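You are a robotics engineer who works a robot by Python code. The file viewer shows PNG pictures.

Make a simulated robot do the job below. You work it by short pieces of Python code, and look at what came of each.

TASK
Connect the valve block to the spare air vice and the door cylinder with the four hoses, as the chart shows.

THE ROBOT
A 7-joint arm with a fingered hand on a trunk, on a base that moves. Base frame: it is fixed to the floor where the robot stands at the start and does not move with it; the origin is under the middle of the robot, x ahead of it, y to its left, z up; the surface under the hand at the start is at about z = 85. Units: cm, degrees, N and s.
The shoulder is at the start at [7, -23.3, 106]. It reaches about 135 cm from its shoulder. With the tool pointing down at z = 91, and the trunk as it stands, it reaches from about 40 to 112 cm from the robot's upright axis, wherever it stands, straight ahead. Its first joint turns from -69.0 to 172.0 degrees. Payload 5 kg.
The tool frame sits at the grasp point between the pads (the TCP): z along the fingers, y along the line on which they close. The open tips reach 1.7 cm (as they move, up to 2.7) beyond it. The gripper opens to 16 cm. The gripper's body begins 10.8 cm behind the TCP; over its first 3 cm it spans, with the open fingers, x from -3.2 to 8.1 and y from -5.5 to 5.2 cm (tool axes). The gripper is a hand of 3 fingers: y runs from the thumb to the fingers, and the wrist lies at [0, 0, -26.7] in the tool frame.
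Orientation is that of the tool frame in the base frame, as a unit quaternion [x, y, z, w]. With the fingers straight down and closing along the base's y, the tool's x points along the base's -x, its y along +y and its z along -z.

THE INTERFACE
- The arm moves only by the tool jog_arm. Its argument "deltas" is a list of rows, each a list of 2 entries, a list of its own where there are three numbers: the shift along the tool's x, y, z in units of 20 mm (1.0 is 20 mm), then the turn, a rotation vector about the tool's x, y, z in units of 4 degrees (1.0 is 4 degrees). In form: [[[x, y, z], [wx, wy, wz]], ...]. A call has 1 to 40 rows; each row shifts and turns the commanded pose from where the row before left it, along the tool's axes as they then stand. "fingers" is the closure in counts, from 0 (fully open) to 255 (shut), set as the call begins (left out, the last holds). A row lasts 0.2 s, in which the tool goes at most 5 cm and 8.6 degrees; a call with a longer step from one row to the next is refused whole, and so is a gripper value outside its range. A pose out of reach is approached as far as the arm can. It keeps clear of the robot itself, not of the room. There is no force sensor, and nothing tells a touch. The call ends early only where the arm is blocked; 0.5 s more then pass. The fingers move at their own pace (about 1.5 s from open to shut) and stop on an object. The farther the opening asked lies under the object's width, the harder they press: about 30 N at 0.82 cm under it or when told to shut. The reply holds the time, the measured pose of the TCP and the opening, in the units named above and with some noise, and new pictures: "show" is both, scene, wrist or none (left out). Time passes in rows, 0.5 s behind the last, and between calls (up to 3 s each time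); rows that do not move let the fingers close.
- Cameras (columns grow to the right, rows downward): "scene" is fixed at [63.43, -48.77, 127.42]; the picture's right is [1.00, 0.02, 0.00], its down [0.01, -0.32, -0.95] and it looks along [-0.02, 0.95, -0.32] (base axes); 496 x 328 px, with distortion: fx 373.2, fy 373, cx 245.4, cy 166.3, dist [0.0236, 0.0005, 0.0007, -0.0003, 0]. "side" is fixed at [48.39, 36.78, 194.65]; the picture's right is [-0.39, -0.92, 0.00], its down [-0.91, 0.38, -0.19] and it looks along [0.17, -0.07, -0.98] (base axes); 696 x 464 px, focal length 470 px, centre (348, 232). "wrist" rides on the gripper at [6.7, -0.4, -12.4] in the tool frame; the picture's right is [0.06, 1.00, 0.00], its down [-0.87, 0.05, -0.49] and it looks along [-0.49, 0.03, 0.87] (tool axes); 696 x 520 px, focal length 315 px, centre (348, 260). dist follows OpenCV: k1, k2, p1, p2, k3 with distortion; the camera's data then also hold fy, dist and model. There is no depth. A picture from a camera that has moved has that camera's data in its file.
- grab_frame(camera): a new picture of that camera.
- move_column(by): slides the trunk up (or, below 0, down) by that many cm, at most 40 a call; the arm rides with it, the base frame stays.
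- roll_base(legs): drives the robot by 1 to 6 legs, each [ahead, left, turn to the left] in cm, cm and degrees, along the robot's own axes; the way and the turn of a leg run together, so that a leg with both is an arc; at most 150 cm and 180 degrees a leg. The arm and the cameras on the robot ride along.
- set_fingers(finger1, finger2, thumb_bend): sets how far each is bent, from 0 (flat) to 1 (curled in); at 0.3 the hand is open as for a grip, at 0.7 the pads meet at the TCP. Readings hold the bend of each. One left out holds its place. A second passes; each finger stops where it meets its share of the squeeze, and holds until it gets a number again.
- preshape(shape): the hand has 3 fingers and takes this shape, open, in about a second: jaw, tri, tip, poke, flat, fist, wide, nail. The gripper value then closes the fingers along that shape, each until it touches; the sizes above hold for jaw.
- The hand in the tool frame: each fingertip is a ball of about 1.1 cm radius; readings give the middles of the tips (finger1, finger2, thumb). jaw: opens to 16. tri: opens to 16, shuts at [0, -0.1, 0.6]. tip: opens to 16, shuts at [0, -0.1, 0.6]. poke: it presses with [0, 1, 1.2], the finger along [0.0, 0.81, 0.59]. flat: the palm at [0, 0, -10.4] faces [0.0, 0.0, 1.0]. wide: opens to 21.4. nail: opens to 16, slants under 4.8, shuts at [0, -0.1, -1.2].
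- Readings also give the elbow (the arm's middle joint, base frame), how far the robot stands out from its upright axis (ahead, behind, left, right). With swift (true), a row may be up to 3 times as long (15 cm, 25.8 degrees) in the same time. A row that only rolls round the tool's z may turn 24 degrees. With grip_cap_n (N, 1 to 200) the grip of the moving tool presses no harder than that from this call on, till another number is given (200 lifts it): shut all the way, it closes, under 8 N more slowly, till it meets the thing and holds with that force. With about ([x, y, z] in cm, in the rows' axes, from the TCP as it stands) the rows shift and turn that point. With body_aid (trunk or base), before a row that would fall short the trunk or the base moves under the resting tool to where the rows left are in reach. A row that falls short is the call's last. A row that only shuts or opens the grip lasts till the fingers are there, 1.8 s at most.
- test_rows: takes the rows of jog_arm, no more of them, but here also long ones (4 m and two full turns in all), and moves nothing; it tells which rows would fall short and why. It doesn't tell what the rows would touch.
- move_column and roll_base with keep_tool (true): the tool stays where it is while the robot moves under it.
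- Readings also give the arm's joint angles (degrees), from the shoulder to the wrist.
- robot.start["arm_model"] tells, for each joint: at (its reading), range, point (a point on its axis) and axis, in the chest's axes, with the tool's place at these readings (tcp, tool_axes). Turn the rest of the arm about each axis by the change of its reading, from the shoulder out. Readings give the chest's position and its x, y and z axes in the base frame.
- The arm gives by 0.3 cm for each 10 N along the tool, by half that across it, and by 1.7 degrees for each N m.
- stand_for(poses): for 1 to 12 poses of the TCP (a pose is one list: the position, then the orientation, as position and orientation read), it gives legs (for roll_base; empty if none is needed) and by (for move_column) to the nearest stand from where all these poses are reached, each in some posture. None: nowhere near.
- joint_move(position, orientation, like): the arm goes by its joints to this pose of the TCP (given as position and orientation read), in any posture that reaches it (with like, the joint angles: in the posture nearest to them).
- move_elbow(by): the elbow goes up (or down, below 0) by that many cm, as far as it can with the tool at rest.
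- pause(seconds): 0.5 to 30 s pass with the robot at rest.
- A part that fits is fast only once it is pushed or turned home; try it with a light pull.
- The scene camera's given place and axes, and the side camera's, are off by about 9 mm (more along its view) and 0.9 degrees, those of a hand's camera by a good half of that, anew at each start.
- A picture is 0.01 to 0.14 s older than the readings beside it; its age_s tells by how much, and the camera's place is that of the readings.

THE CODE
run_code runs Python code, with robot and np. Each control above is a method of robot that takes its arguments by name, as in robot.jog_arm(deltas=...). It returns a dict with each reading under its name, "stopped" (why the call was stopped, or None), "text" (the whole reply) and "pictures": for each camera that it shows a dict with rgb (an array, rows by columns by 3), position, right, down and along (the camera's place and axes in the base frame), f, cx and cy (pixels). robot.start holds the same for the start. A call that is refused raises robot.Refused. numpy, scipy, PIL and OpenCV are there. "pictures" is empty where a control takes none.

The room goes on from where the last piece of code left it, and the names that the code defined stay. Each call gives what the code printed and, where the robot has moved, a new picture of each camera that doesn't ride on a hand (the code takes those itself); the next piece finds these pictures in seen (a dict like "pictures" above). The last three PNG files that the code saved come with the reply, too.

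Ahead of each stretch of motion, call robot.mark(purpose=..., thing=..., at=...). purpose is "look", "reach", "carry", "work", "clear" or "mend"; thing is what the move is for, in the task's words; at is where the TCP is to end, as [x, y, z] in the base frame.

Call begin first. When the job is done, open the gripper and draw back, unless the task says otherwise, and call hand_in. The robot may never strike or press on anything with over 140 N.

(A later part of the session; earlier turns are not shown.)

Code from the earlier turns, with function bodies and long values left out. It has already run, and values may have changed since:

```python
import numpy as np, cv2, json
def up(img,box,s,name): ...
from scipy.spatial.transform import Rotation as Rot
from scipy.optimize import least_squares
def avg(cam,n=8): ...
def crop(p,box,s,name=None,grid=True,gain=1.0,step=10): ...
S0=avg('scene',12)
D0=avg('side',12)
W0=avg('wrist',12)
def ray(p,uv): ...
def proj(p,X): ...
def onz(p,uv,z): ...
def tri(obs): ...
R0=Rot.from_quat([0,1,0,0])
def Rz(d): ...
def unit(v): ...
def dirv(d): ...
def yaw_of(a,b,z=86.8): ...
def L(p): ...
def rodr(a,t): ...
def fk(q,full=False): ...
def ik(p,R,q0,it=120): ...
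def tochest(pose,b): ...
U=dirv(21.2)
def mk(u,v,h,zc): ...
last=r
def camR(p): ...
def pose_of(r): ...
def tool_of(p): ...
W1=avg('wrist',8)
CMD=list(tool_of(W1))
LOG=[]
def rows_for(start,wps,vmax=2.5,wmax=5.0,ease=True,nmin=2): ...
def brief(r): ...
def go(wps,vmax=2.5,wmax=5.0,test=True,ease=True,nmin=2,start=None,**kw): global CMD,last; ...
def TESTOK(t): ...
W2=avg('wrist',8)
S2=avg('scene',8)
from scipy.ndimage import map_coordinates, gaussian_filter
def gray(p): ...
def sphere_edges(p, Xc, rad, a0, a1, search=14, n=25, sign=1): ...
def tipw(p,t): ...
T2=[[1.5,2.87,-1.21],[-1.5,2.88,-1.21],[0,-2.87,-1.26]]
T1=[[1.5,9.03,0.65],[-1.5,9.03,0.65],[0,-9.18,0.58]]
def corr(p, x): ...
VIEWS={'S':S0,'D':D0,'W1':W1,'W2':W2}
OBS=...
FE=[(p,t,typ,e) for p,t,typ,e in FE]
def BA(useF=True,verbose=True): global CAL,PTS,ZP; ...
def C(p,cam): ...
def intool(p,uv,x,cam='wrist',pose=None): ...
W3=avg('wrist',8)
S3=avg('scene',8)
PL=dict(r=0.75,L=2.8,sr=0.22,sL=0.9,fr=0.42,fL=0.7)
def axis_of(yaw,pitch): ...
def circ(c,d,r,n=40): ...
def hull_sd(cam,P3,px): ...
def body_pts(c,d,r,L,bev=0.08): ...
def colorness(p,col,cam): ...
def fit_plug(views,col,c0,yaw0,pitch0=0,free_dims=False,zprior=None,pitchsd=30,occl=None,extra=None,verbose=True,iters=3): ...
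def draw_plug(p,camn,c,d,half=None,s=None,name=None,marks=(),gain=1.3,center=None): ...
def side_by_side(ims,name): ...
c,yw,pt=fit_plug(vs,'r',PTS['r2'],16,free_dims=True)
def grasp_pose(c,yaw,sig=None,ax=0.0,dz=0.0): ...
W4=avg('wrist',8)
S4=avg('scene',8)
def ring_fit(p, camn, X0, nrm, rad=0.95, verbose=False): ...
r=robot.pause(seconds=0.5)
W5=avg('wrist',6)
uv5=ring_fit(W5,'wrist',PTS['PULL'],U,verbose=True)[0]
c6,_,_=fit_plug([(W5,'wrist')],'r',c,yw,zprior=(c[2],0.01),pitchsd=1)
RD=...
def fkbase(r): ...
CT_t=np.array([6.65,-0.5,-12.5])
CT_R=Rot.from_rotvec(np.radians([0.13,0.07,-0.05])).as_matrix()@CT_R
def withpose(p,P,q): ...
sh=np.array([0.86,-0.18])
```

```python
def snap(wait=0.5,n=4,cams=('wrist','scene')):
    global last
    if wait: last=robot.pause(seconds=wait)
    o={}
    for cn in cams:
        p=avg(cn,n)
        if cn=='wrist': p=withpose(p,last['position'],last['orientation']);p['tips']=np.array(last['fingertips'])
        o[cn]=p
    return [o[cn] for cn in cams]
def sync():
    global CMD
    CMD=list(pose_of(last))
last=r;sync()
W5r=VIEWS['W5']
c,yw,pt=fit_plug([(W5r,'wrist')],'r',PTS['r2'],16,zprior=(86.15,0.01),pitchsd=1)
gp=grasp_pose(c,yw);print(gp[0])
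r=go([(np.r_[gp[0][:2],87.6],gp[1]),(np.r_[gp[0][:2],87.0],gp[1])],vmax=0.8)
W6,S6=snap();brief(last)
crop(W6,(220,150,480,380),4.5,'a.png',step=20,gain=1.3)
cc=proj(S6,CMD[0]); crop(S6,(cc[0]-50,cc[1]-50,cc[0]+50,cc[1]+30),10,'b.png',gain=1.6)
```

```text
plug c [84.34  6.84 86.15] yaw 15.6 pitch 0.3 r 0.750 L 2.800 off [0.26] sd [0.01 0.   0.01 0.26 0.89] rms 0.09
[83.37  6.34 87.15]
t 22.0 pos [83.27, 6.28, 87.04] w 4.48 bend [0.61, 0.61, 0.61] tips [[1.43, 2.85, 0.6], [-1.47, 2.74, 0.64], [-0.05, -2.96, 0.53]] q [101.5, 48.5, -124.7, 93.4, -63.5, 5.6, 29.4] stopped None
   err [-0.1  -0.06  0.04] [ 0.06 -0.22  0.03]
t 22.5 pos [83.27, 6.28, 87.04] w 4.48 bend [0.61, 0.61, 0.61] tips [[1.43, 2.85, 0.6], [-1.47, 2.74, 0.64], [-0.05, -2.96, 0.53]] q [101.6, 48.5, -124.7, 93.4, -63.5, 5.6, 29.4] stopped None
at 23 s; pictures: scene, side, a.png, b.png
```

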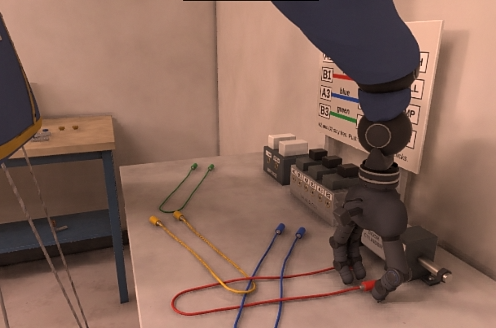

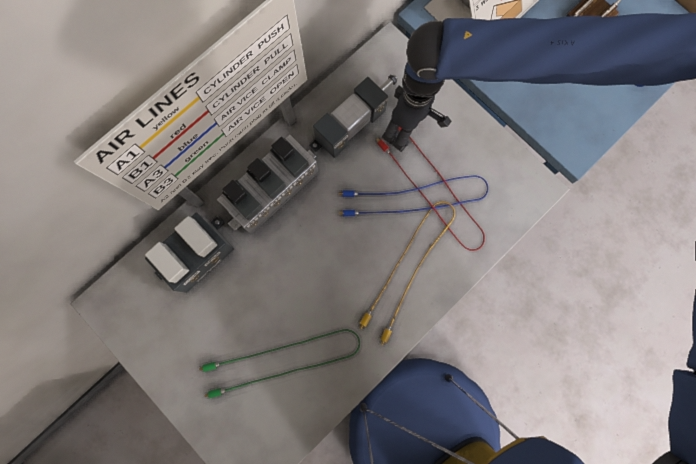

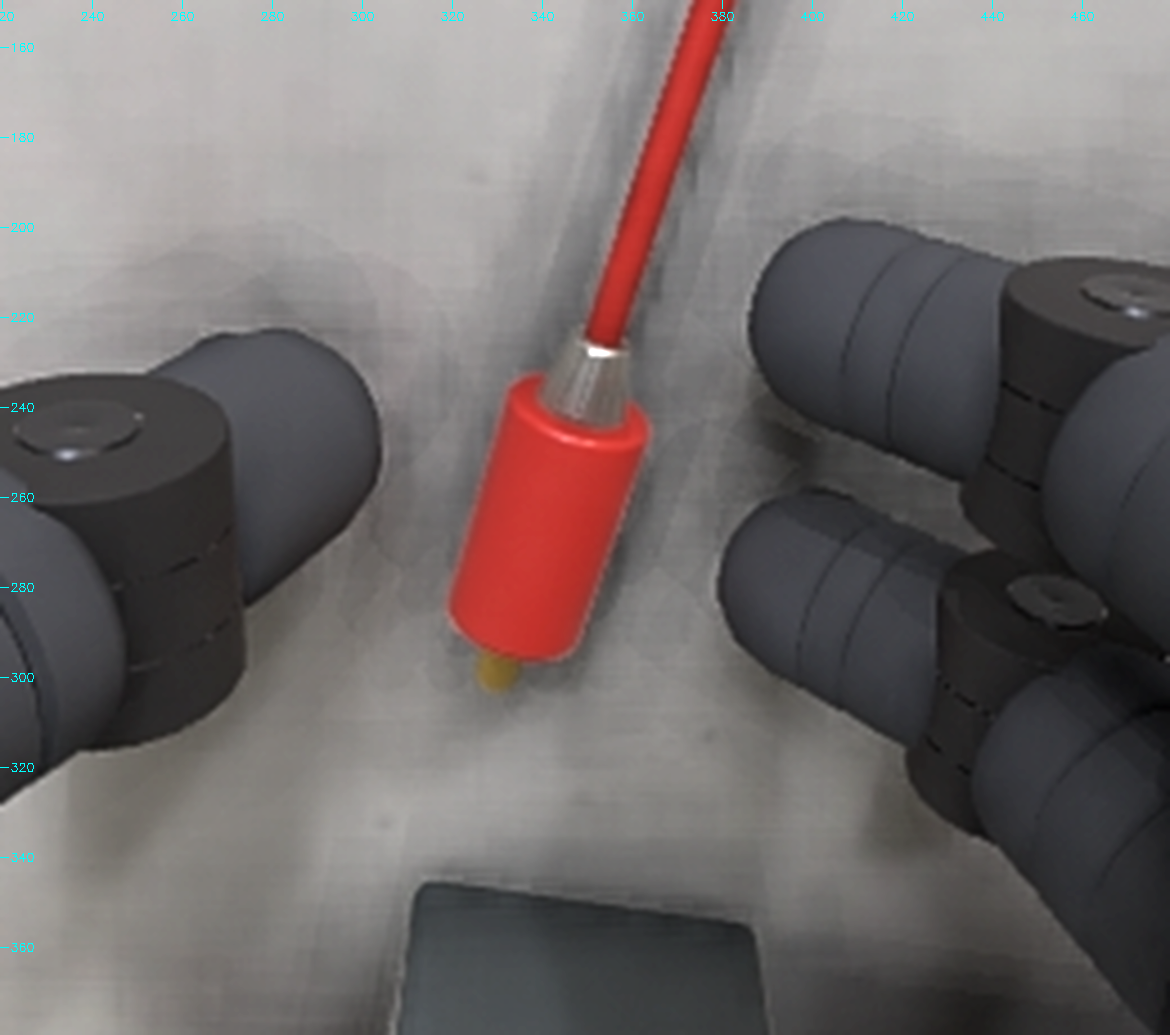

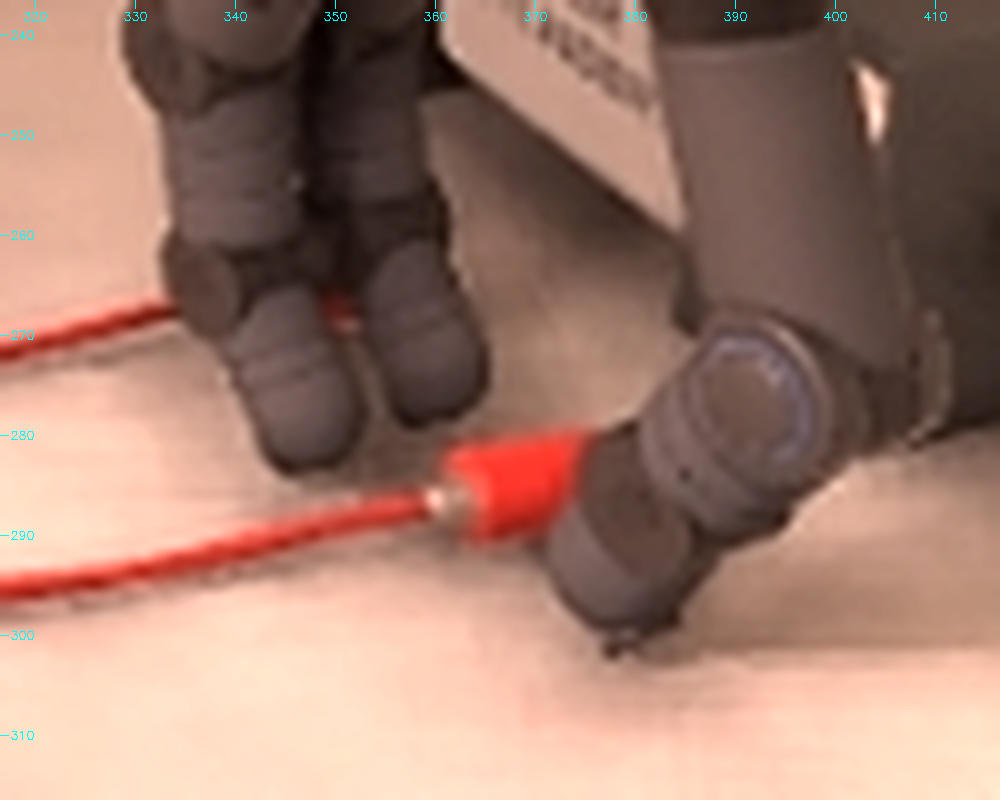

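```python
def T_in(p,X):
    P,R=tool_of(p);return R.inv().apply(X-P)
c7,y7,p7=fit_plug([(W6,'wrist'),(W5r,'wrist')],'r',c,yw,free_dims=True,pitchsd=1)
c8,y8,p8=fit_plug([(W6,'wrist'),(W5r,'wrist'),(S0,'scene')],'r',c,yw,free_dims=True,pitchsd=1)
c9,y9,p9=fit_plug([(W6,'wrist')],'r',c,yw,pitchsd=1)
print(T_in(W6,c7),T_in(W6,c8),T_in(W6,c9))
uv6=ring_fit(W6,'wrist',PTS['PULL'],U,verbose=True)[0]
print(tri([(C(W6,'wrist'),uv6),(C(W5r,'wrist'),uv5)]))
print(RD and Rot.from_quat(last['orientation']).inv().apply(W6['raw']['position']-last['position']))
P,R=pose_of(last)
im=draw_plug(S6,'scene',c8,axis_of(y8,p8),half=40,marks=[np.vstack([circ(P+R.apply(t),unit(P-S6['position']),rad)]) for t,rad in [([1.5,2.8,.62],1.05),([-1.5,2.8,.62],1.05),([0,-2.93,.5],1.17)]],name='a.png',gain=1.8)
```

```text
plug c [85.21  7.3  84.06] yaw 15.4 pitch 0.7 r 0.864 L 3.189 off [ 0.4  -0.06] sd [0.04 0.02 0.08 0.18 0.87] rms 0.20
plug c [84.35  6.82 85.89] yaw 15.8 pitch -1.5 r 0.766 L 2.894 off [0.22 0.21 0.2 ] sd [0.01 0.01 0.02 0.17 0.75] rms 0.50
plug c [84.11  6.66 86.24] yaw 15.5 pitch -0.1 r 0.750 L 2.800 off [0.18] sd [0.03 0.02 0.07 0.21 0.83] rms 0.08
[-2.19 -0.04  2.99] [-1.2  -0.05  1.15] [-0.92 -0.07  0.8 ]
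ring [352.69 423.56] r 0.942 n 48 rms 0.004
(array([90.03, 10.98, 89.53]), [array([ 0.4, -0. ]), array([-0.3,  0. ])])
[  6.8   -0.39 -12.47]
at 23 s; pictures: a.png
```

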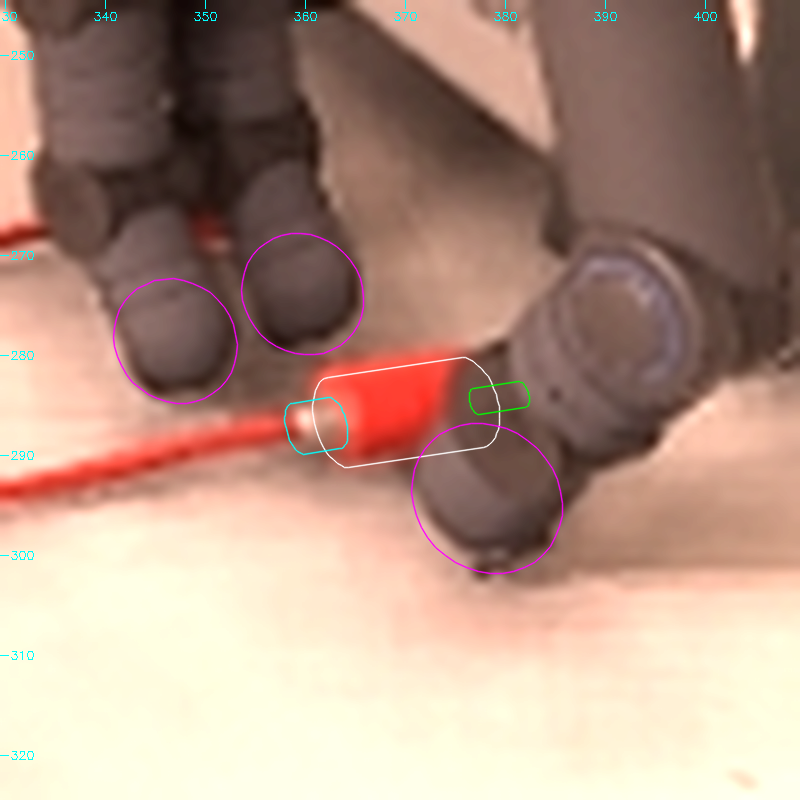

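```python
def track(p0,p1,uv0,guess,h=7):
    g0=gray(p0);g1=gray(p1);yy,xx=np.mgrid[-h:h+1,-h:h+1]
    a=map_coordinates(g0,[uv0[1]+yy,uv0[0]+xx],order=3);a=(a-a.mean())/a.std()
    def res(x):
        b=map_coordinates(g1,[x[1]+yy*(1+x[2]),x[0]+xx*(1+x[2])],order=3);return np.r_[((b-b.mean())/b.std()-a).ravel(),x[2]*50]
    s=least_squares(res,[*guess,0]);return s.x[:2],np.sqrt(np.mean(s.fun**2))
P4,R4=pose_of(LOG[1]);P6,R6=pose_of(last);Sc=C(S6,'scene')
for t in ([1.7,-5.7,-5.6],[1.0,-5.0,-10.5],[2.6,4.5,-1.8],[2.8,5.9,-5.3],[3,-3,-20]):
    a=proj(Sc,P4+R4.apply(t));b=proj(Sc,P6+R6.apply(t));m,e=track(S4,S6,a,b);print(t,'pred shift',b-a,'meas',m-a,round(e,2))
print(proj(Sc,P6+[0,0,1])-proj(Sc,P6),proj(Sc,P6+[1,0,0])-proj(Sc,P6))
# wrist: pose from fixed points
X=[PTS['PULL'],PTS['r2']]
uvp=proj(C(W6,'wrist'),c9);uvp5=proj(C(W5r,'wrist'),c)
Wc5=C(W5r,'wrist');Wc6=C(W6,'wrist')
for zp in (86.15,86.4):
    Xp=onz(Wc5,uvp5,zp);Xq=onz(Wc5,uv5,zp+4.1)
    def res(d):
        q=dict(Wc6);q['position']=Wc6['position']+d;return np.r_[proj(q,Xp)-uvp,proj(q,Xq)-uv6]
    s=least_squares(res,np.zeros(3));print(zp,s.x,s.fun)
```

```text
[1.7, -5.7, -5.6] pred shift [-3.05 22.9 ] meas [-2.95 22.1 ] 0.72
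[1.0, -5.0, -10.5] pred shift [-3.1  23.82] meas [-2.84 22.72] 0.11
[2.6, 4.5, -1.8] pred shift [-1.68 19.48] meas [-1.02 19.16] 0.49
[2.8, 5.9, -5.3] pred shift [-1.57 19.83] meas [-1.   19.21] 0.38
[3, -3, -20] pred shift [-2.88 26.1 ] meas [ 0.14 24.76] 0.34
[ 0.6  -4.97] [5.87 0.09]
86.15 [0.14 0.13 0.08] [-0.12  0.01  0.11 -0.01]
86.4 [0.12 0.12 0.17] [-0.11  0.01  0.11 -0.01]
at 23 s; pictures: none, as the robot has not moved
```

```python
r=go([(CMD[0]+[0,0,-0.25],CMD[1])])
W7,S7=snap();brief(last)
P7,R7=pose_of(last)
for t in ([1.7,-5.7,-5.6],[1.0,-5.0,-10.5],[2.6,4.5,-1.8],[2.8,5.9,-5.3]):
    a=proj(Sc,P6+R6.apply(t));b=proj(Sc,P7+R7.apply(t));m,e=track(S6,S7,a,b);print(t,'pred shift',b-a,'meas',m-a,round(e,2))
for a in [(330,299),(350,240),(313,347),(385,357),(352.7,423.5),(390,222),(382,280),(300,250),(237,245),(472,216)]:
    m,e=track(W6,W7,np.array(a,float),a,h=12);print(a,m-a,round(e,2))
print(proj(C(W7,'wrist'),c9)-proj(C(W6,'wrist'),c9))
```

```text
t 23.1 pos [83.3, 6.25, 86.86] w 4.48 bend [0.61, 0.61, 0.61] tips [[1.43, 2.85, 0.6], [-1.47, 2.74, 0.64], [-0.05, -2.96, 0.53]] q [101.4, 48.6, -124.7, 93.3, -63.4, 5.5, 29.3] stopped None
   err [-0.07 -0.09  0.11] [ 0.14 -0.08  0.03]
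t 23.6 pos [83.31, 6.24, 86.86] w 4.48 bend [0.61, 0.61, 0.61] tips [[1.43, 2.85, 0.6], [-1.47, 2.74, 0.64], [-0.05, -2.96, 0.53]] q [101.4, 48.6, -124.7, 93.3, -63.4, 5.6, 29.3] stopped None
[1.7, -5.7, -5.6] pred shift [0.21 1.17] meas [-0.1  0.9] 0.44
[1.0, -5.0, -10.5] pred shift [0.21 1.2 ] meas [0.02 1.27] 0.14
[2.6, 4.5, -1.8] pred shift [0.2  1.01] meas [-0.11  0.22] 0.18
[2.8, 5.9, -5.3] pred shift [0.2  1.01] meas [-0.1   0.97] 0.07
(330, 299) [0.14 2.55] 0.26
(350, 240) [0.52 2.53] 0.26
(313, 347) [0.15 2.73] 0.1
(385, 357) [0.78 2.72] 0.15
(352.7, 423.5) [0.7  4.08] 0.2
(390, 222) [-0.03  0.14] 0.12
(382, 280) [-0.04 -0.03] 0.08
(300, 250) [ 0.   -0.03] 0.09
(237, 245) [-0.01 -0.  ] 0.06
(472, 216) [0.06 0.  ] 0.08
[1.1  1.67]
at 24 s; pictures: scene, side
```

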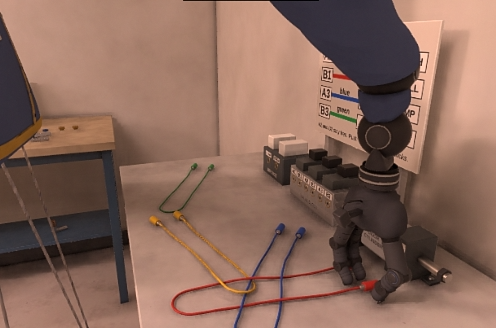

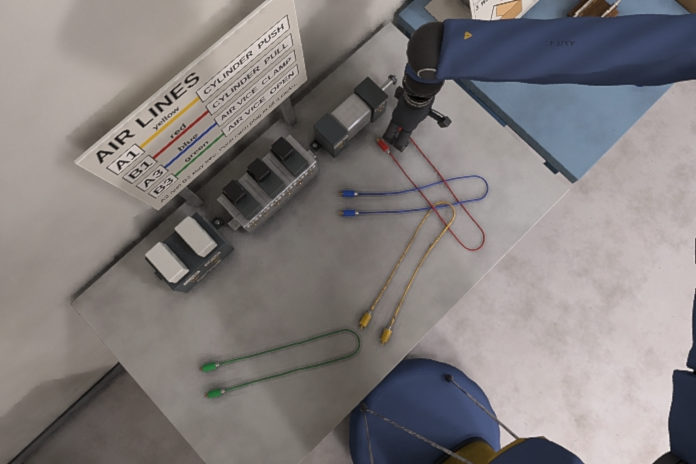

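```python
ca,ya,pa=fit_plug([(W7,'wrist')],'r',c8,yw,zprior=(P7[2]-0.95,0.005),pitchsd=1,free_dims=True)
print(T_in(W7,ca),R7.inv().apply(axis_of(ya,pa)),np.degrees(np.arctan2(*(-R7.inv().apply(axis_of(ya,pa)))[1::-1])))
draw_plug(W7,'wrist',ca,axis_of(ya,pa),name='a.png',marks=[np.vstack([circ(P7+R7.apply(t),unit(P7+R7.apply(t)-C(W7,'wrist')['position']),rad)]) for t,rad in [([1.5,2.8,.62],1.04),([-1.5,2.8,.62],1.04),([0,-2.93,.5],1.17)]],half=90);
```

```text
plug c [84.34  6.76 85.91] yaw 15.6 pitch -0.3 r 0.769 L 2.872 off [0.19] sd [0.01 0.   0.   0.22 0.93] rms 0.09
[-1.15 -0.04  0.95] [-0.97 -0.23  0.01] 13.03287050111627
at 24 s; pictures: a.png
```

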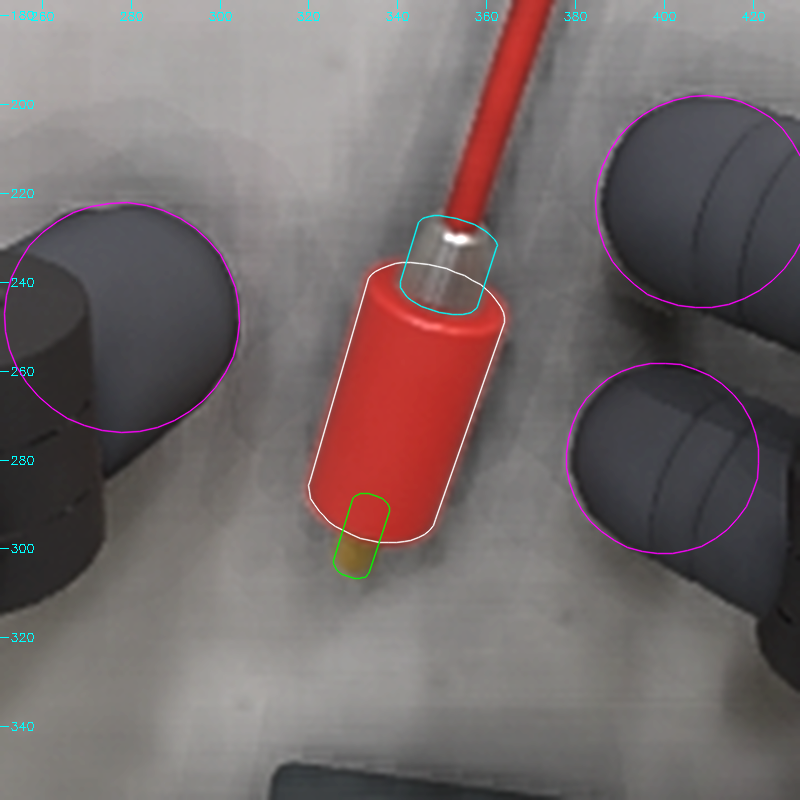

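```python
PL.update(r=0.765,L=2.86,sL=0.85)
r=robot.set_fingers(finger1=0.672,finger2=0.71,thumb_bend=0.71);last=r;brief(r)
W8,S8=snap();brief(last)
def tipcircles(p,camn='wrist',pose=None,tips=None):
    P,R=pose or tool_of(p);tips=p['tips'] if tips is None else tips
    return [circ(P+R.apply(t),unit(P+R.apply(t)-C(p,camn)['position']),rad) for t,rad in zip(tips,[1.04,1.04,1.17])]
draw_plug(W8,'wrist',ca,axis_of(ya,pa),name='a.png',marks=tipcircles(W8),half=90);
cc=proj(S8,CMD[0]); crop(S8,(cc[0]-50,cc[1]-50,cc[0]+50,cc[1]+30),10,'b.png',gain=1.6)
```

```text
t 24.9 pos [83.41, 6.32, 86.92] w 1.69 bend [0.65, 0.64, 0.7] tips [[1.46, 1.89, 0.66], [-1.51, 2.16, 0.8], [0.03, -0.9, 0.21]] q [101.5, 48.7, -124.6, 93.3, -63.3, 5.7, 29.2] stopped None
t 25.5 pos [83.41, 6.33, 86.92] w 1.87 bend [0.66, 0.64, 0.7] tips [[1.47, 1.81, 0.8], [-1.51, 2.16, 0.8], [0.02, -1.13, 0.62]] q [101.5, 48.7, -124.6, 93.3, -63.3, 5.7, 29.2] stopped None
at 26 s; pictures: scene, side, a.png, b.png
```

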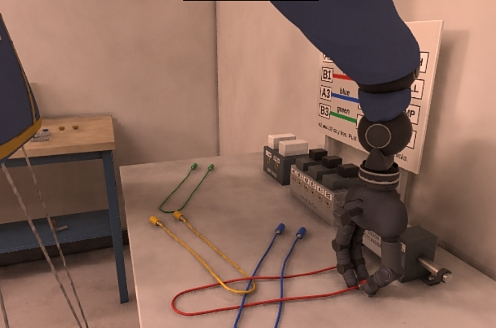

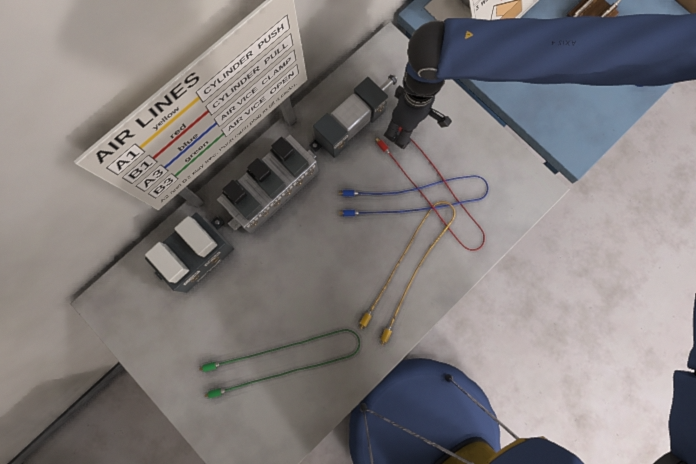

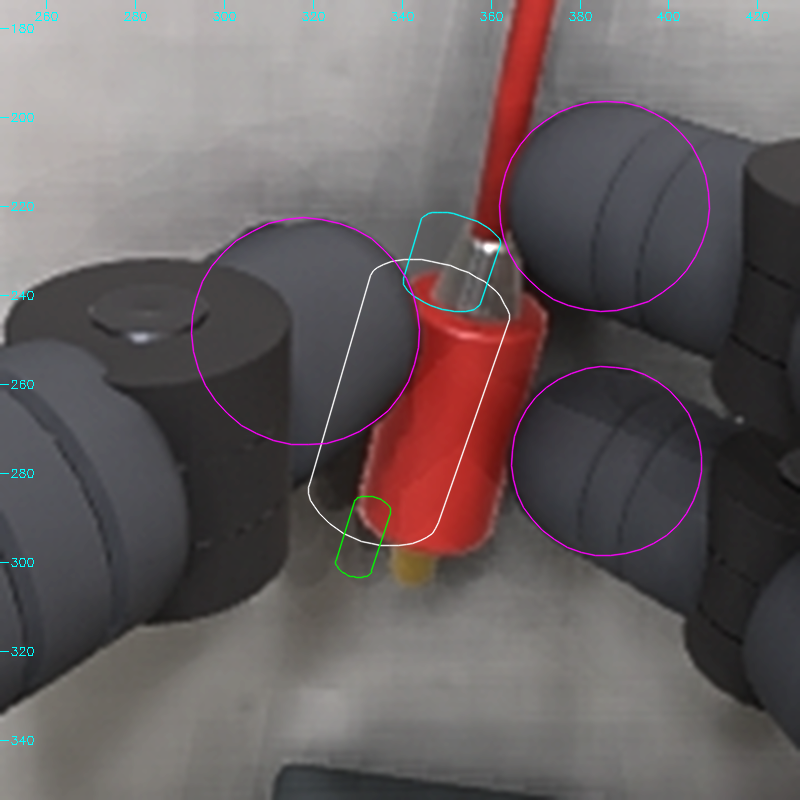

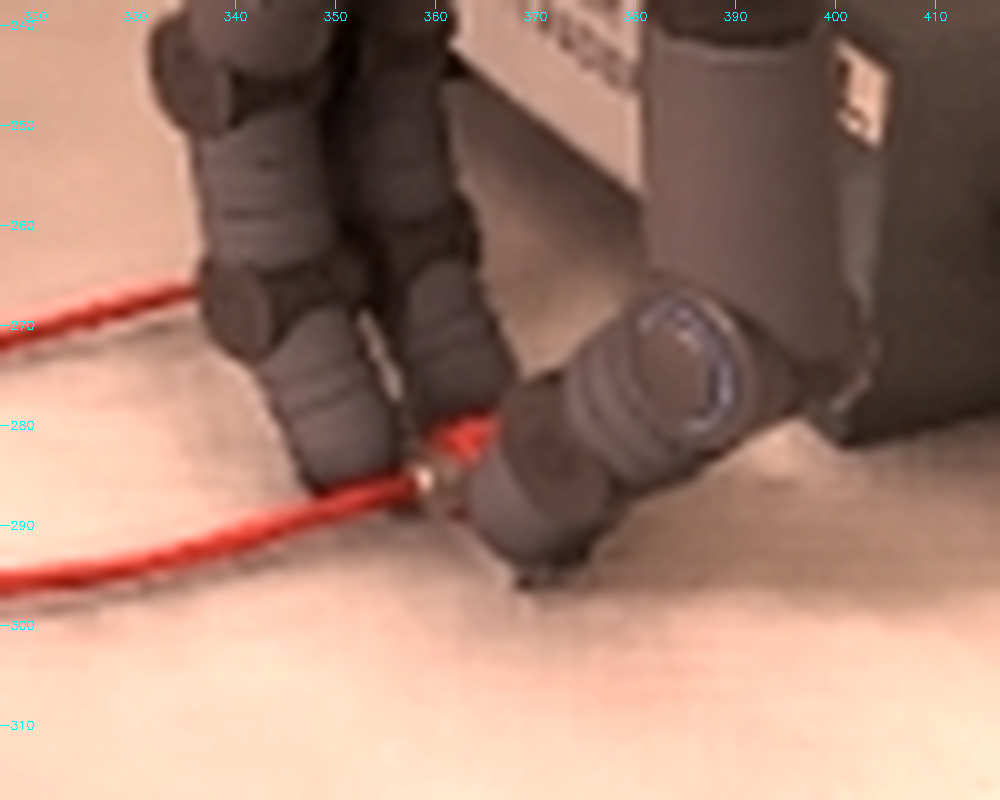

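```python
def occl(p,camn,px):
    P,R=p['pose'] if 'pose' in p else tool_of(p);cam=C(p,camn);m=np.zeros(len(px),bool)
    for i,t in enumerate(p['tips']):
        if camn=='scene' and i<2: continue
        t=np.array(t);sg=-1 if i==2 else 1
        ch=[(t,1.17 if i==2 else 1.04),(t+[0,sg*1.15,-2.45],1.45 if i==2 else 1.2),(np.array([t[0],sg*5.4,-5.4]),1.7 if i==2 else 1.4)]
        for (a,ra),(b,rb) in zip(ch[:-1],ch[1:]):
            A=P+R.apply(a);B=P+R.apply(b)
            m|=hull_sd(cam,np.vstack([circ(A,unit(A-cam['position']),ra),circ(B,unit(B-cam['position']),rb)]),px)<(1.5 if camn=='wrist' else 0.7)
    return m
def snap(wait=0.5,n=4,cams=('wrist','scene')):
    global last
    if wait: last=robot.pause(seconds=wait)
    o=[]
    for cn in cams:
        p=avg(cn,n)
        if cn=='wrist': p=withpose(p,last['position'],last['orientation'])
        p['tips']=np.array(last['fingertips']);p['pose']=pose_of(last);o.append(p)
    return o
def inhand(W,col,ct,dt,zt=None,zsd=0.05,pitchsd=10,views=None,**kw):
    P,R=tool_of(W);c0=P+R.apply(ct);d0=R.apply(dt)
    ex=None if zt is None else (lambda c,d:[(R.inv().apply(c-P)[2]-zt)/zsd])
    c,y,p=fit_plug([(W,'wrist')]+(views or []),col,c0,np.degrees(np.arctan2(d0[1],d0[0])),np.degrees(np.arcsin(d0[2])),pitchsd=pitchsd,occl=occl,extra=ex,**kw)
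    d=axis_of(y,p);ct=R.inv().apply(c-P);dt=R.inv().apply(d)
    print('  in tool',ct,'skew %.1f dip %.1f'%(np.degrees(np.arctan2(-dt[1],-dt[0])),np.degrees(np.arcsin(dt[2]))),'tip',ct+dt*(PL['L']/2+PL['sL']))
    return ct,dt
ct8,dt8=inhand(W8,'r',np.array([-1.15,0.45,0.95]),unit([-1,-0.17,0]))
def pose_for(tip,ct,dt,nrm,roll=0.0,level=True):
    # hand pose that puts the spigot tip at 'tip' with the plug along nrm
    d=np.array(dt,float)
    if not level: d[2]=0;d=unit(d)
    zt=unit(np.array([0,0,1.])-d*d[2]);A=np.array([d,np.cross(zt,d),zt]).T
    zw=Rot.from_rotvec(-np.radians(roll)*nrm).apply([0,0,-1.]);B=np.array([nrm,np.cross(zw,nrm),zw]).T
    R=Rot.from_matrix(B@A.T);return np.array(tip)-R.apply(ct+dt*(PL['L']/2+PL['sL'])),R
N=unit(np.cross(np.r_[(PTS['A1']-PTS['PULL'])[:2],0],[0,0,1]));print('normal yaw',np.degrees(np.arctan2(N[1],N[0])))
tp=pose_for(PTS['PULL']-2.0*N,ct8,dt8,N,level=False);print(tp[0],CMD[0])
robot.mark(purpose='carry',thing='red hose plug to CYLINDER PULL',at=[float(v) for v in tp[0]+2.85*N])
r=go([(CMD[0]+[0,0,1.8],CMD[1]),tp],vmax=0.8)
W9,S9=snap();brief(last)
ct9,dt9=inhand(W9,'r',ct8,dt8)
P,R=tool_of(W9)
a=draw_plug(W9,'wrist',P+R.apply(ct9),R.apply(dt9),marks=tipcircles(W9)+[circ(PTS['PULL'],N,0.29),circ(PTS['PULL'],N,0.915)],half=90,name='a.png');
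b=draw_plug(S9,'scene',P+R.apply(ct9),R.apply(dt9),marks=[circ(PTS['PULL'],N,0.915)],half=36,name='b.png',gain=1.7);
```

```text
plug c [84.34  7.33 85.64] yaw 19.5 pitch 4.1 r 0.765 L 2.860 off [0.15] sd [0.06 0.04 0.13 0.65 3.12] rms 0.30
  in tool [-1.29  0.43  1.29] skew 9.2 dip -3.9 tip [-3.53  0.06  1.14]
normal yaw 20.661831605813045
[84.52  8.1  91.31] [83.37  6.34 86.75]
t 27.7 pos [84.47, 8.18, 91.48] w 1.48 bend [0.67, 0.65, 0.71] tips [[1.52, 1.57, 0.62], [-1.5, 2.0, 0.85], [0.0, -1.03, 0.43]] q [104.8, 47.3, -124.1, 93.2, -66.1, 8.4, 28.6] stopped None
   err [-0.05  0.08  0.17] [ 0.14 -0.08  0.37]
t 28.2 pos [84.46, 8.19, 91.47] w 1.48 bend [0.67, 0.65, 0.71] tips [[1.52, 1.57, 0.62], [-1.5, 2.0, 0.85], [0.0, -1.03, 0.43]] q [104.8, 47.3, -124.1, 93.2, -66.1, 8.4, 28.6] stopped None
plug c [81.13  6.68 93.97] yaw 5.9 pitch 6.5 r 0.765 L 2.860 off [0.03] sd [0.01 0.01 0.05 0.16 0.93] rms 1.26
  in tool [ 3.63  0.37 -2.51] skew 24.4 dip -6.4 tip [ 1.57 -0.56 -2.77]
at 28 s; pictures: scene, side, a.png, b.png
```

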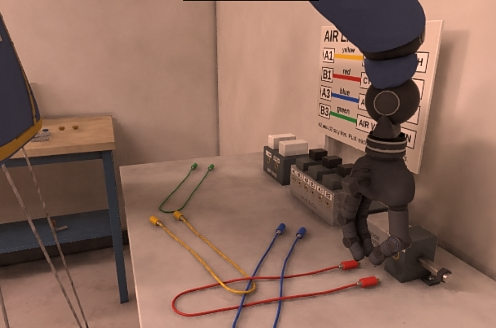

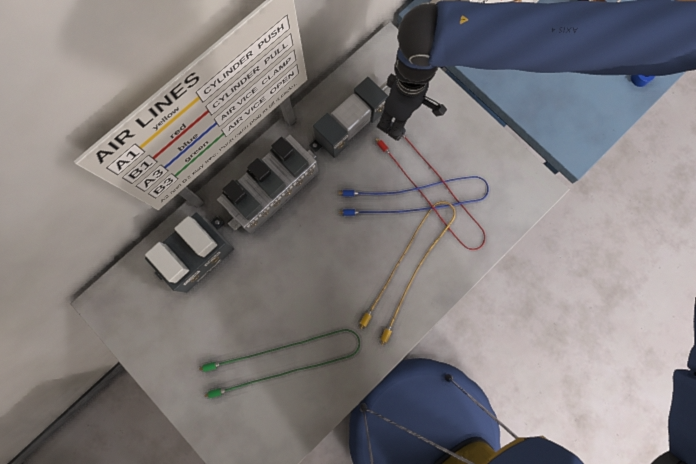

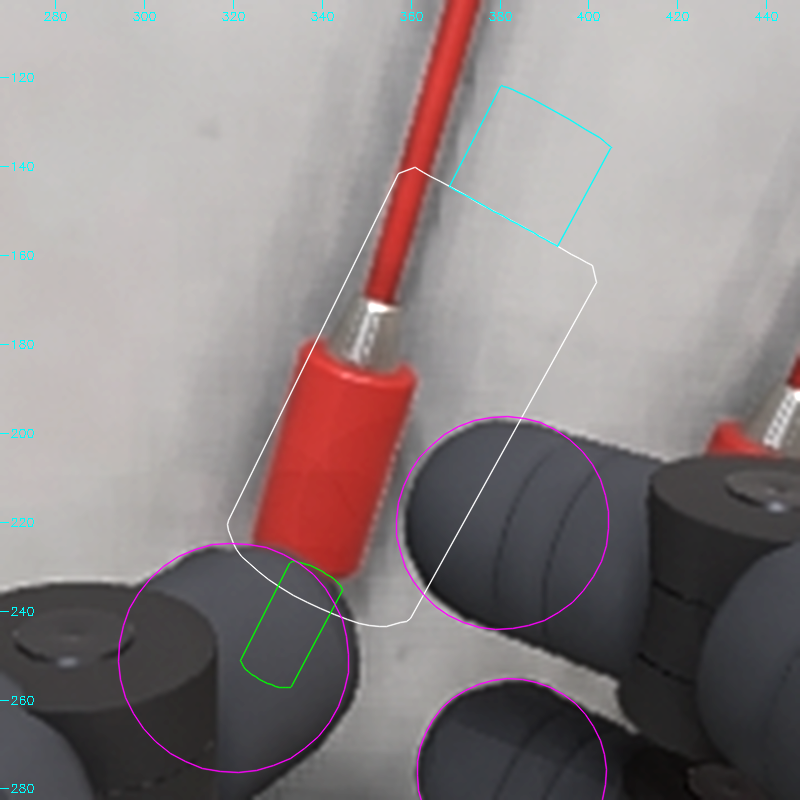

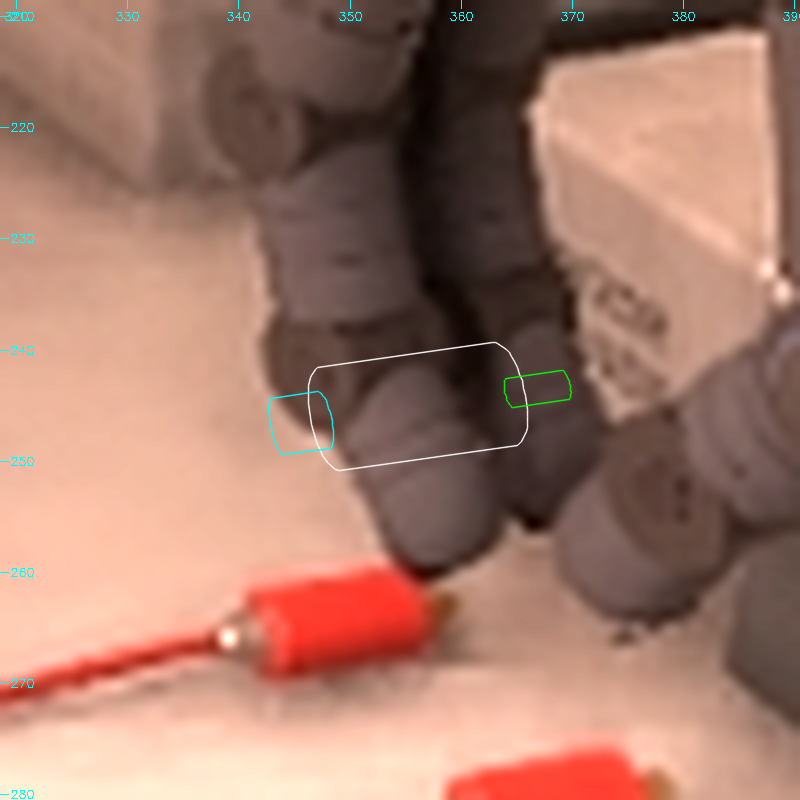

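```python
cb,yb,pb=fit_plug([(W9,'wrist'),(S9,'scene')],'r',np.array([84.5,7.8,85.95]),19,zprior=(85.95,0.05),pitchsd=1,occl=occl)
side_by_side([crop(W2,(255,225,315,305),9,gain=2.2),crop(W2,(375,205,445,335),6,gain=2.2)],'a.png')
side_by_side([crop(S2,(288,165,352,215),10,gain=2.2,step=5),crop(S3,(288,175,352,225),10,gain=2.2,step=5)],'b.png')
side_by_side([crop(S9,(340,230,395,275),12,gain=2.2,step=5),crop(S7,(335,265,395,310),12,gain=2.2,step=5)],'c.png')
```

```text
plug c [84.23  7.93 85.98] yaw 17.3 pitch -0.2 r 0.765 L 2.860 off [0.19 0.18] sd [0.01 0.01 0.02 0.25 0.81] rms 0.16
at 28 s; pictures: a.png, b.png, c.png
```

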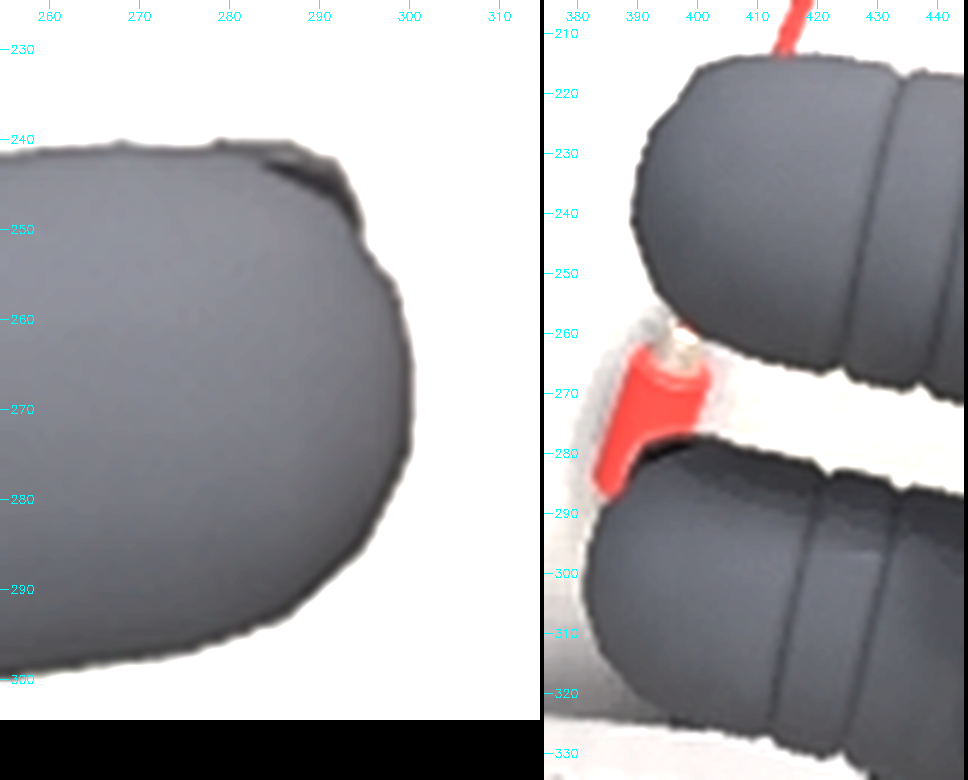

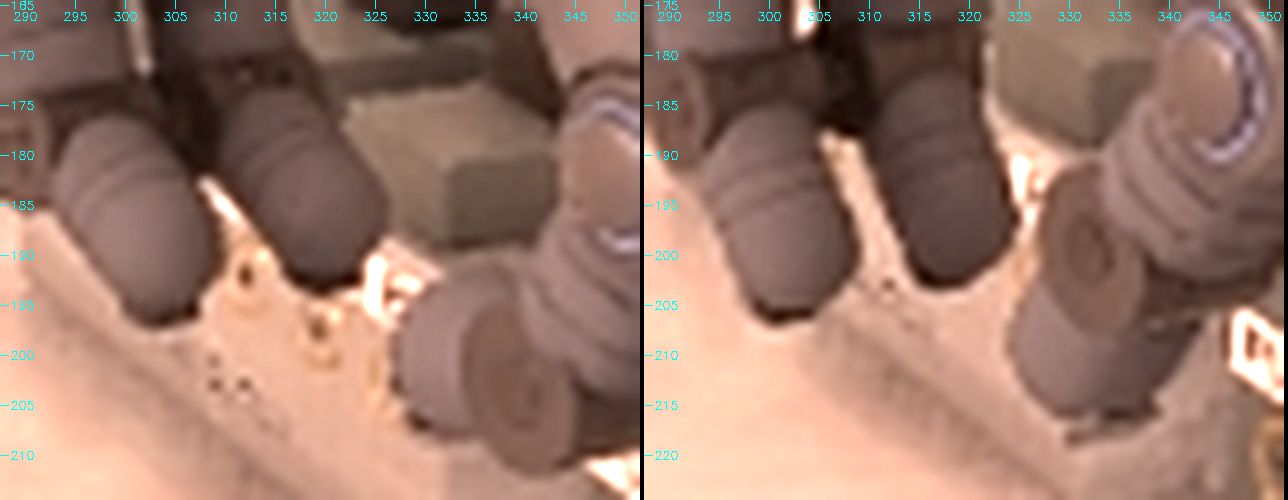

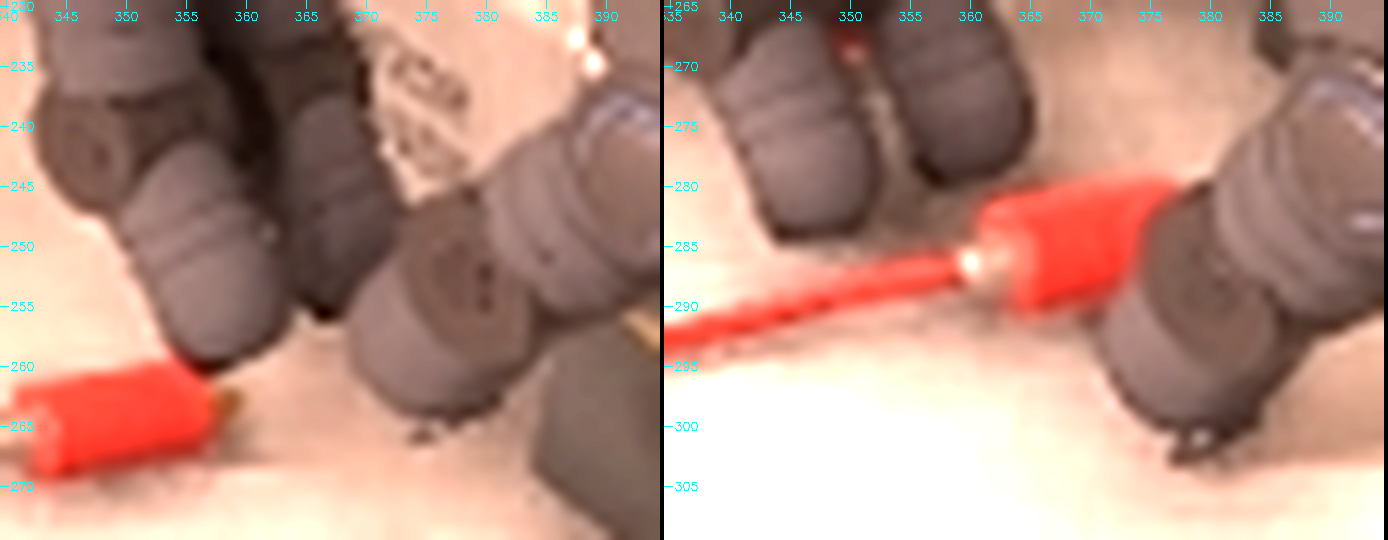

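```python
W2r=VIEWS['W2'];pose2=pose_of(LOG[0])
for x in (0.4,0.6,0.75): print('nail-shape thumb nail corner',intool(W2r,(292,243.5),x),' f1',intool(W2r,(400,216),1.5+x), ' f2',intool(W2r,(391,280),-1.5+x))
def fitballs(S,pose,tips,name,box,s=12,extra=()):
    im=crop(S,box,s,gain=2.2,step=5);P,R=pose;cam=C(S,'scene');T=lambda q:((q-np.array(box[:2])+0.5)*s)
    for t,rad in zip(tips,[1.04,1.04,1.17]):
        X=P+R.apply(t);cv2.polylines(im,[np.round(T(proj(cam,circ(X,unit(X-cam['position']),rad)))).astype(np.int32)],True,(255,0,255),1,cv2.LINE_AA)
    for e in extra: cv2.polylines(im,[np.round(T(proj(cam,P+R.apply(e)))).astype(np.int32)],True,(0,255,0),1,cv2.LINE_AA)
    return im
def nailpoly(t,slant,sg,b,a0,a1,w=0.6):
    s=np.radians(slant);al=np.array([0,-sg*np.sin(s),np.cos(s)]);do=np.array([0,sg*np.cos(s),np.sin(s)]);t=np.array(t)
    return np.array([t+do*b+al*a+[x,0,0] for a,x in [(a0,-w),(a1,-w),(a1,w),(a0,w)]])
Tp=[[1.5,2.8,.62],[-1.5,2.8,.62],[0,-2.92,.48]]
a=fitballs(S2,pose2,T2,'',(288,175,352,215),extra=[nailpoly(T2[0],68,1,1.05,0,1.0),nailpoly(T2[1],68,1,1.05,0,1.0),nailpoly(T2[2],68,-1,1.17,0,1.0)])
b=fitballs(S3,pose2,Tp,'',(288,185,352,225),extra=[nailpoly(Tp[0],30,1,1.05,0,1.0),nailpoly(Tp[1],30,1,1.05,0,1.0),nailpoly(Tp[2],22,-1,1.17,0,1.0)])
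side_by_side([a,b],'a.png')
St=robot.start['pictures']['scene']
a=fitballs(S0,pose_of(robot.start),T1,'',(195,70,250,120),s=14,extra=[nailpoly(T1[2],-14,-1,1.17,0,1.0)])
b=crop(D0,(484,150,520,192),16,gain=2.2,step=5)
side_by_side([a,b],'b.png')
```

```text
nail-shape thumb nail corner [ 0.4  -2.26  0.21]  f1 [1.9  2.33 0.25]  f2 [-1.1   2.26 -0.09]
nail-shape thumb nail corner [ 0.6  -2.19 -0.19]  f1 [ 2.1   2.23 -0.28]  f2 [-0.9  2.2 -0.4]
nail-shape thumb nail corner [ 0.75 -2.14 -0.49]  f1 [ 2.25  2.15 -0.67]  f2 [-0.75  2.15 -0.63]
at 28 s; pictures: a.png, b.png
```

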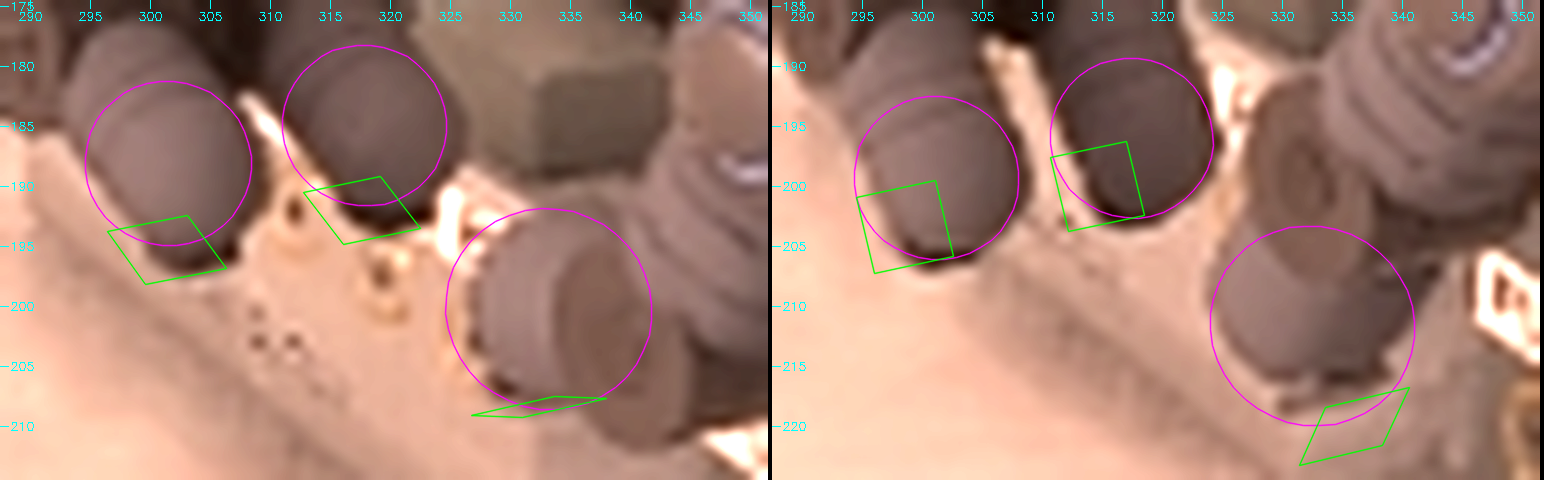

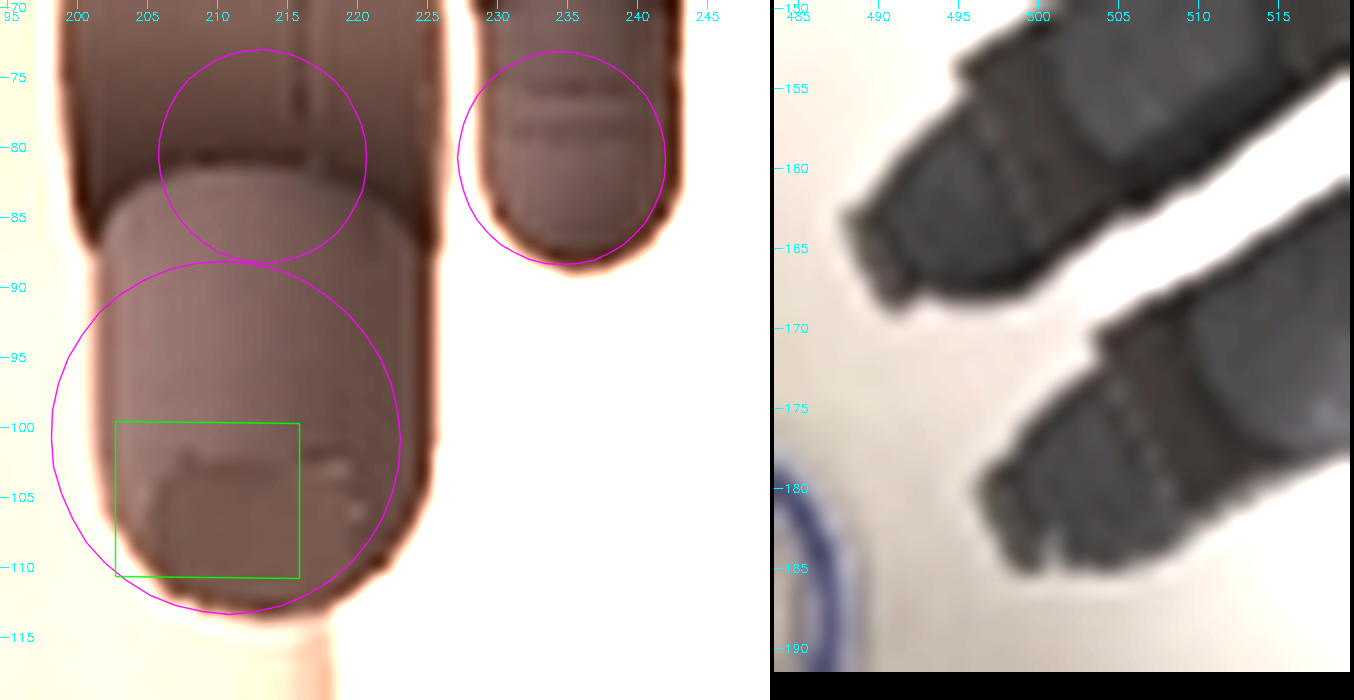

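```python
SIG=24.0
def grasp_pose(c,yaw,back=2.0,ztcp=86.93,sig=None,roll=2.0,tilt=1.0):
    sig=SIG if sig is None else sig;s=np.radians(sig);f=dirv(yaw);l=dirv(yaw+90)
    R=Rot.from_rotvec(np.radians(roll)*f+np.radians(tilt)*l)*Rz(yaw+sig)*R0
    ct=np.array([-0.80,0,1.15])+(back-PL['L']/2)*np.array([-np.cos(s),-np.sin(s),0])
    P=np.array(c)-R.apply(ct);P[2]=ztcp
    return P,R
gp=grasp_pose(cb,yb);print(gp[0],[gp[1].apply(t) for t in ([1.5,3.6,.62],[-1.5,1.6,.62],[0,-1.7,.48])])
robot.mark(purpose='mend',thing='red hose plug',at=[float(v) for v in gp[0]])
last=robot.set_fingers(finger1=0.58,finger2=0.625,thumb_bend=0.625);sync()
r=go([(gp[0]+[0,0,2.2],gp[1]),(gp[0]+[0,0,0.1],gp[1])],vmax=1.0,wmax=4)
W10,S10=snap();brief(last)
P,R=tool_of(W10)
ct,dt=inhand(W10,'r',R.inv().apply(cb-P),R.inv().apply(dirv(yb)),pitchsd=1)
draw_plug(W10,'wrist',P+R.apply(ct),R.apply(dt),marks=tipcircles(W10),half=90,name='a.png');
```

```text
[83.11  7.2  86.93] [array([-3.52,  1.73, -0.48]), array([ 0.05,  2.21, -0.56]), array([ 1.11, -1.26, -0.55])]
t 30.8 pos [83.22, 7.14, 87.03] w 5.05 bend [0.57, 0.62, 0.62] tips [[1.5, 3.62, 0.62], [-1.57, 2.69, 0.56], [0.0, -2.76, 0.5]] q [102.8, 47.7, -126.6, 92.5, -62.3, 9.3, 16.8] stopped None
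   err [ 0.11 -0.06  0.  ] [ 0.02  0.29 -0.11]
t 31.3 pos [83.2, 7.16, 87.04] w 5.12 bend [0.57, 0.62, 0.62] tips [[1.5, 3.62, 0.62], [-1.57, 2.69, 0.56], [0.0, -2.76, 0.5]] q [102.8, 47.7, -126.6, 92.6, -62.3, 9.3, 16.9] stopped None
plug c [84.17  7.91 86.04] yaw 17.5 pitch 0.0 r 0.765 L 2.860 off [0.15] sd [0.03 0.02 0.06 0.18 1.  ] rms 0.10
  in tool [-1.23 -0.12  0.99] skew 23.7 dip -1.1 tip [-3.31 -1.03  0.94]
at 31 s; pictures: scene, side, a.png
```

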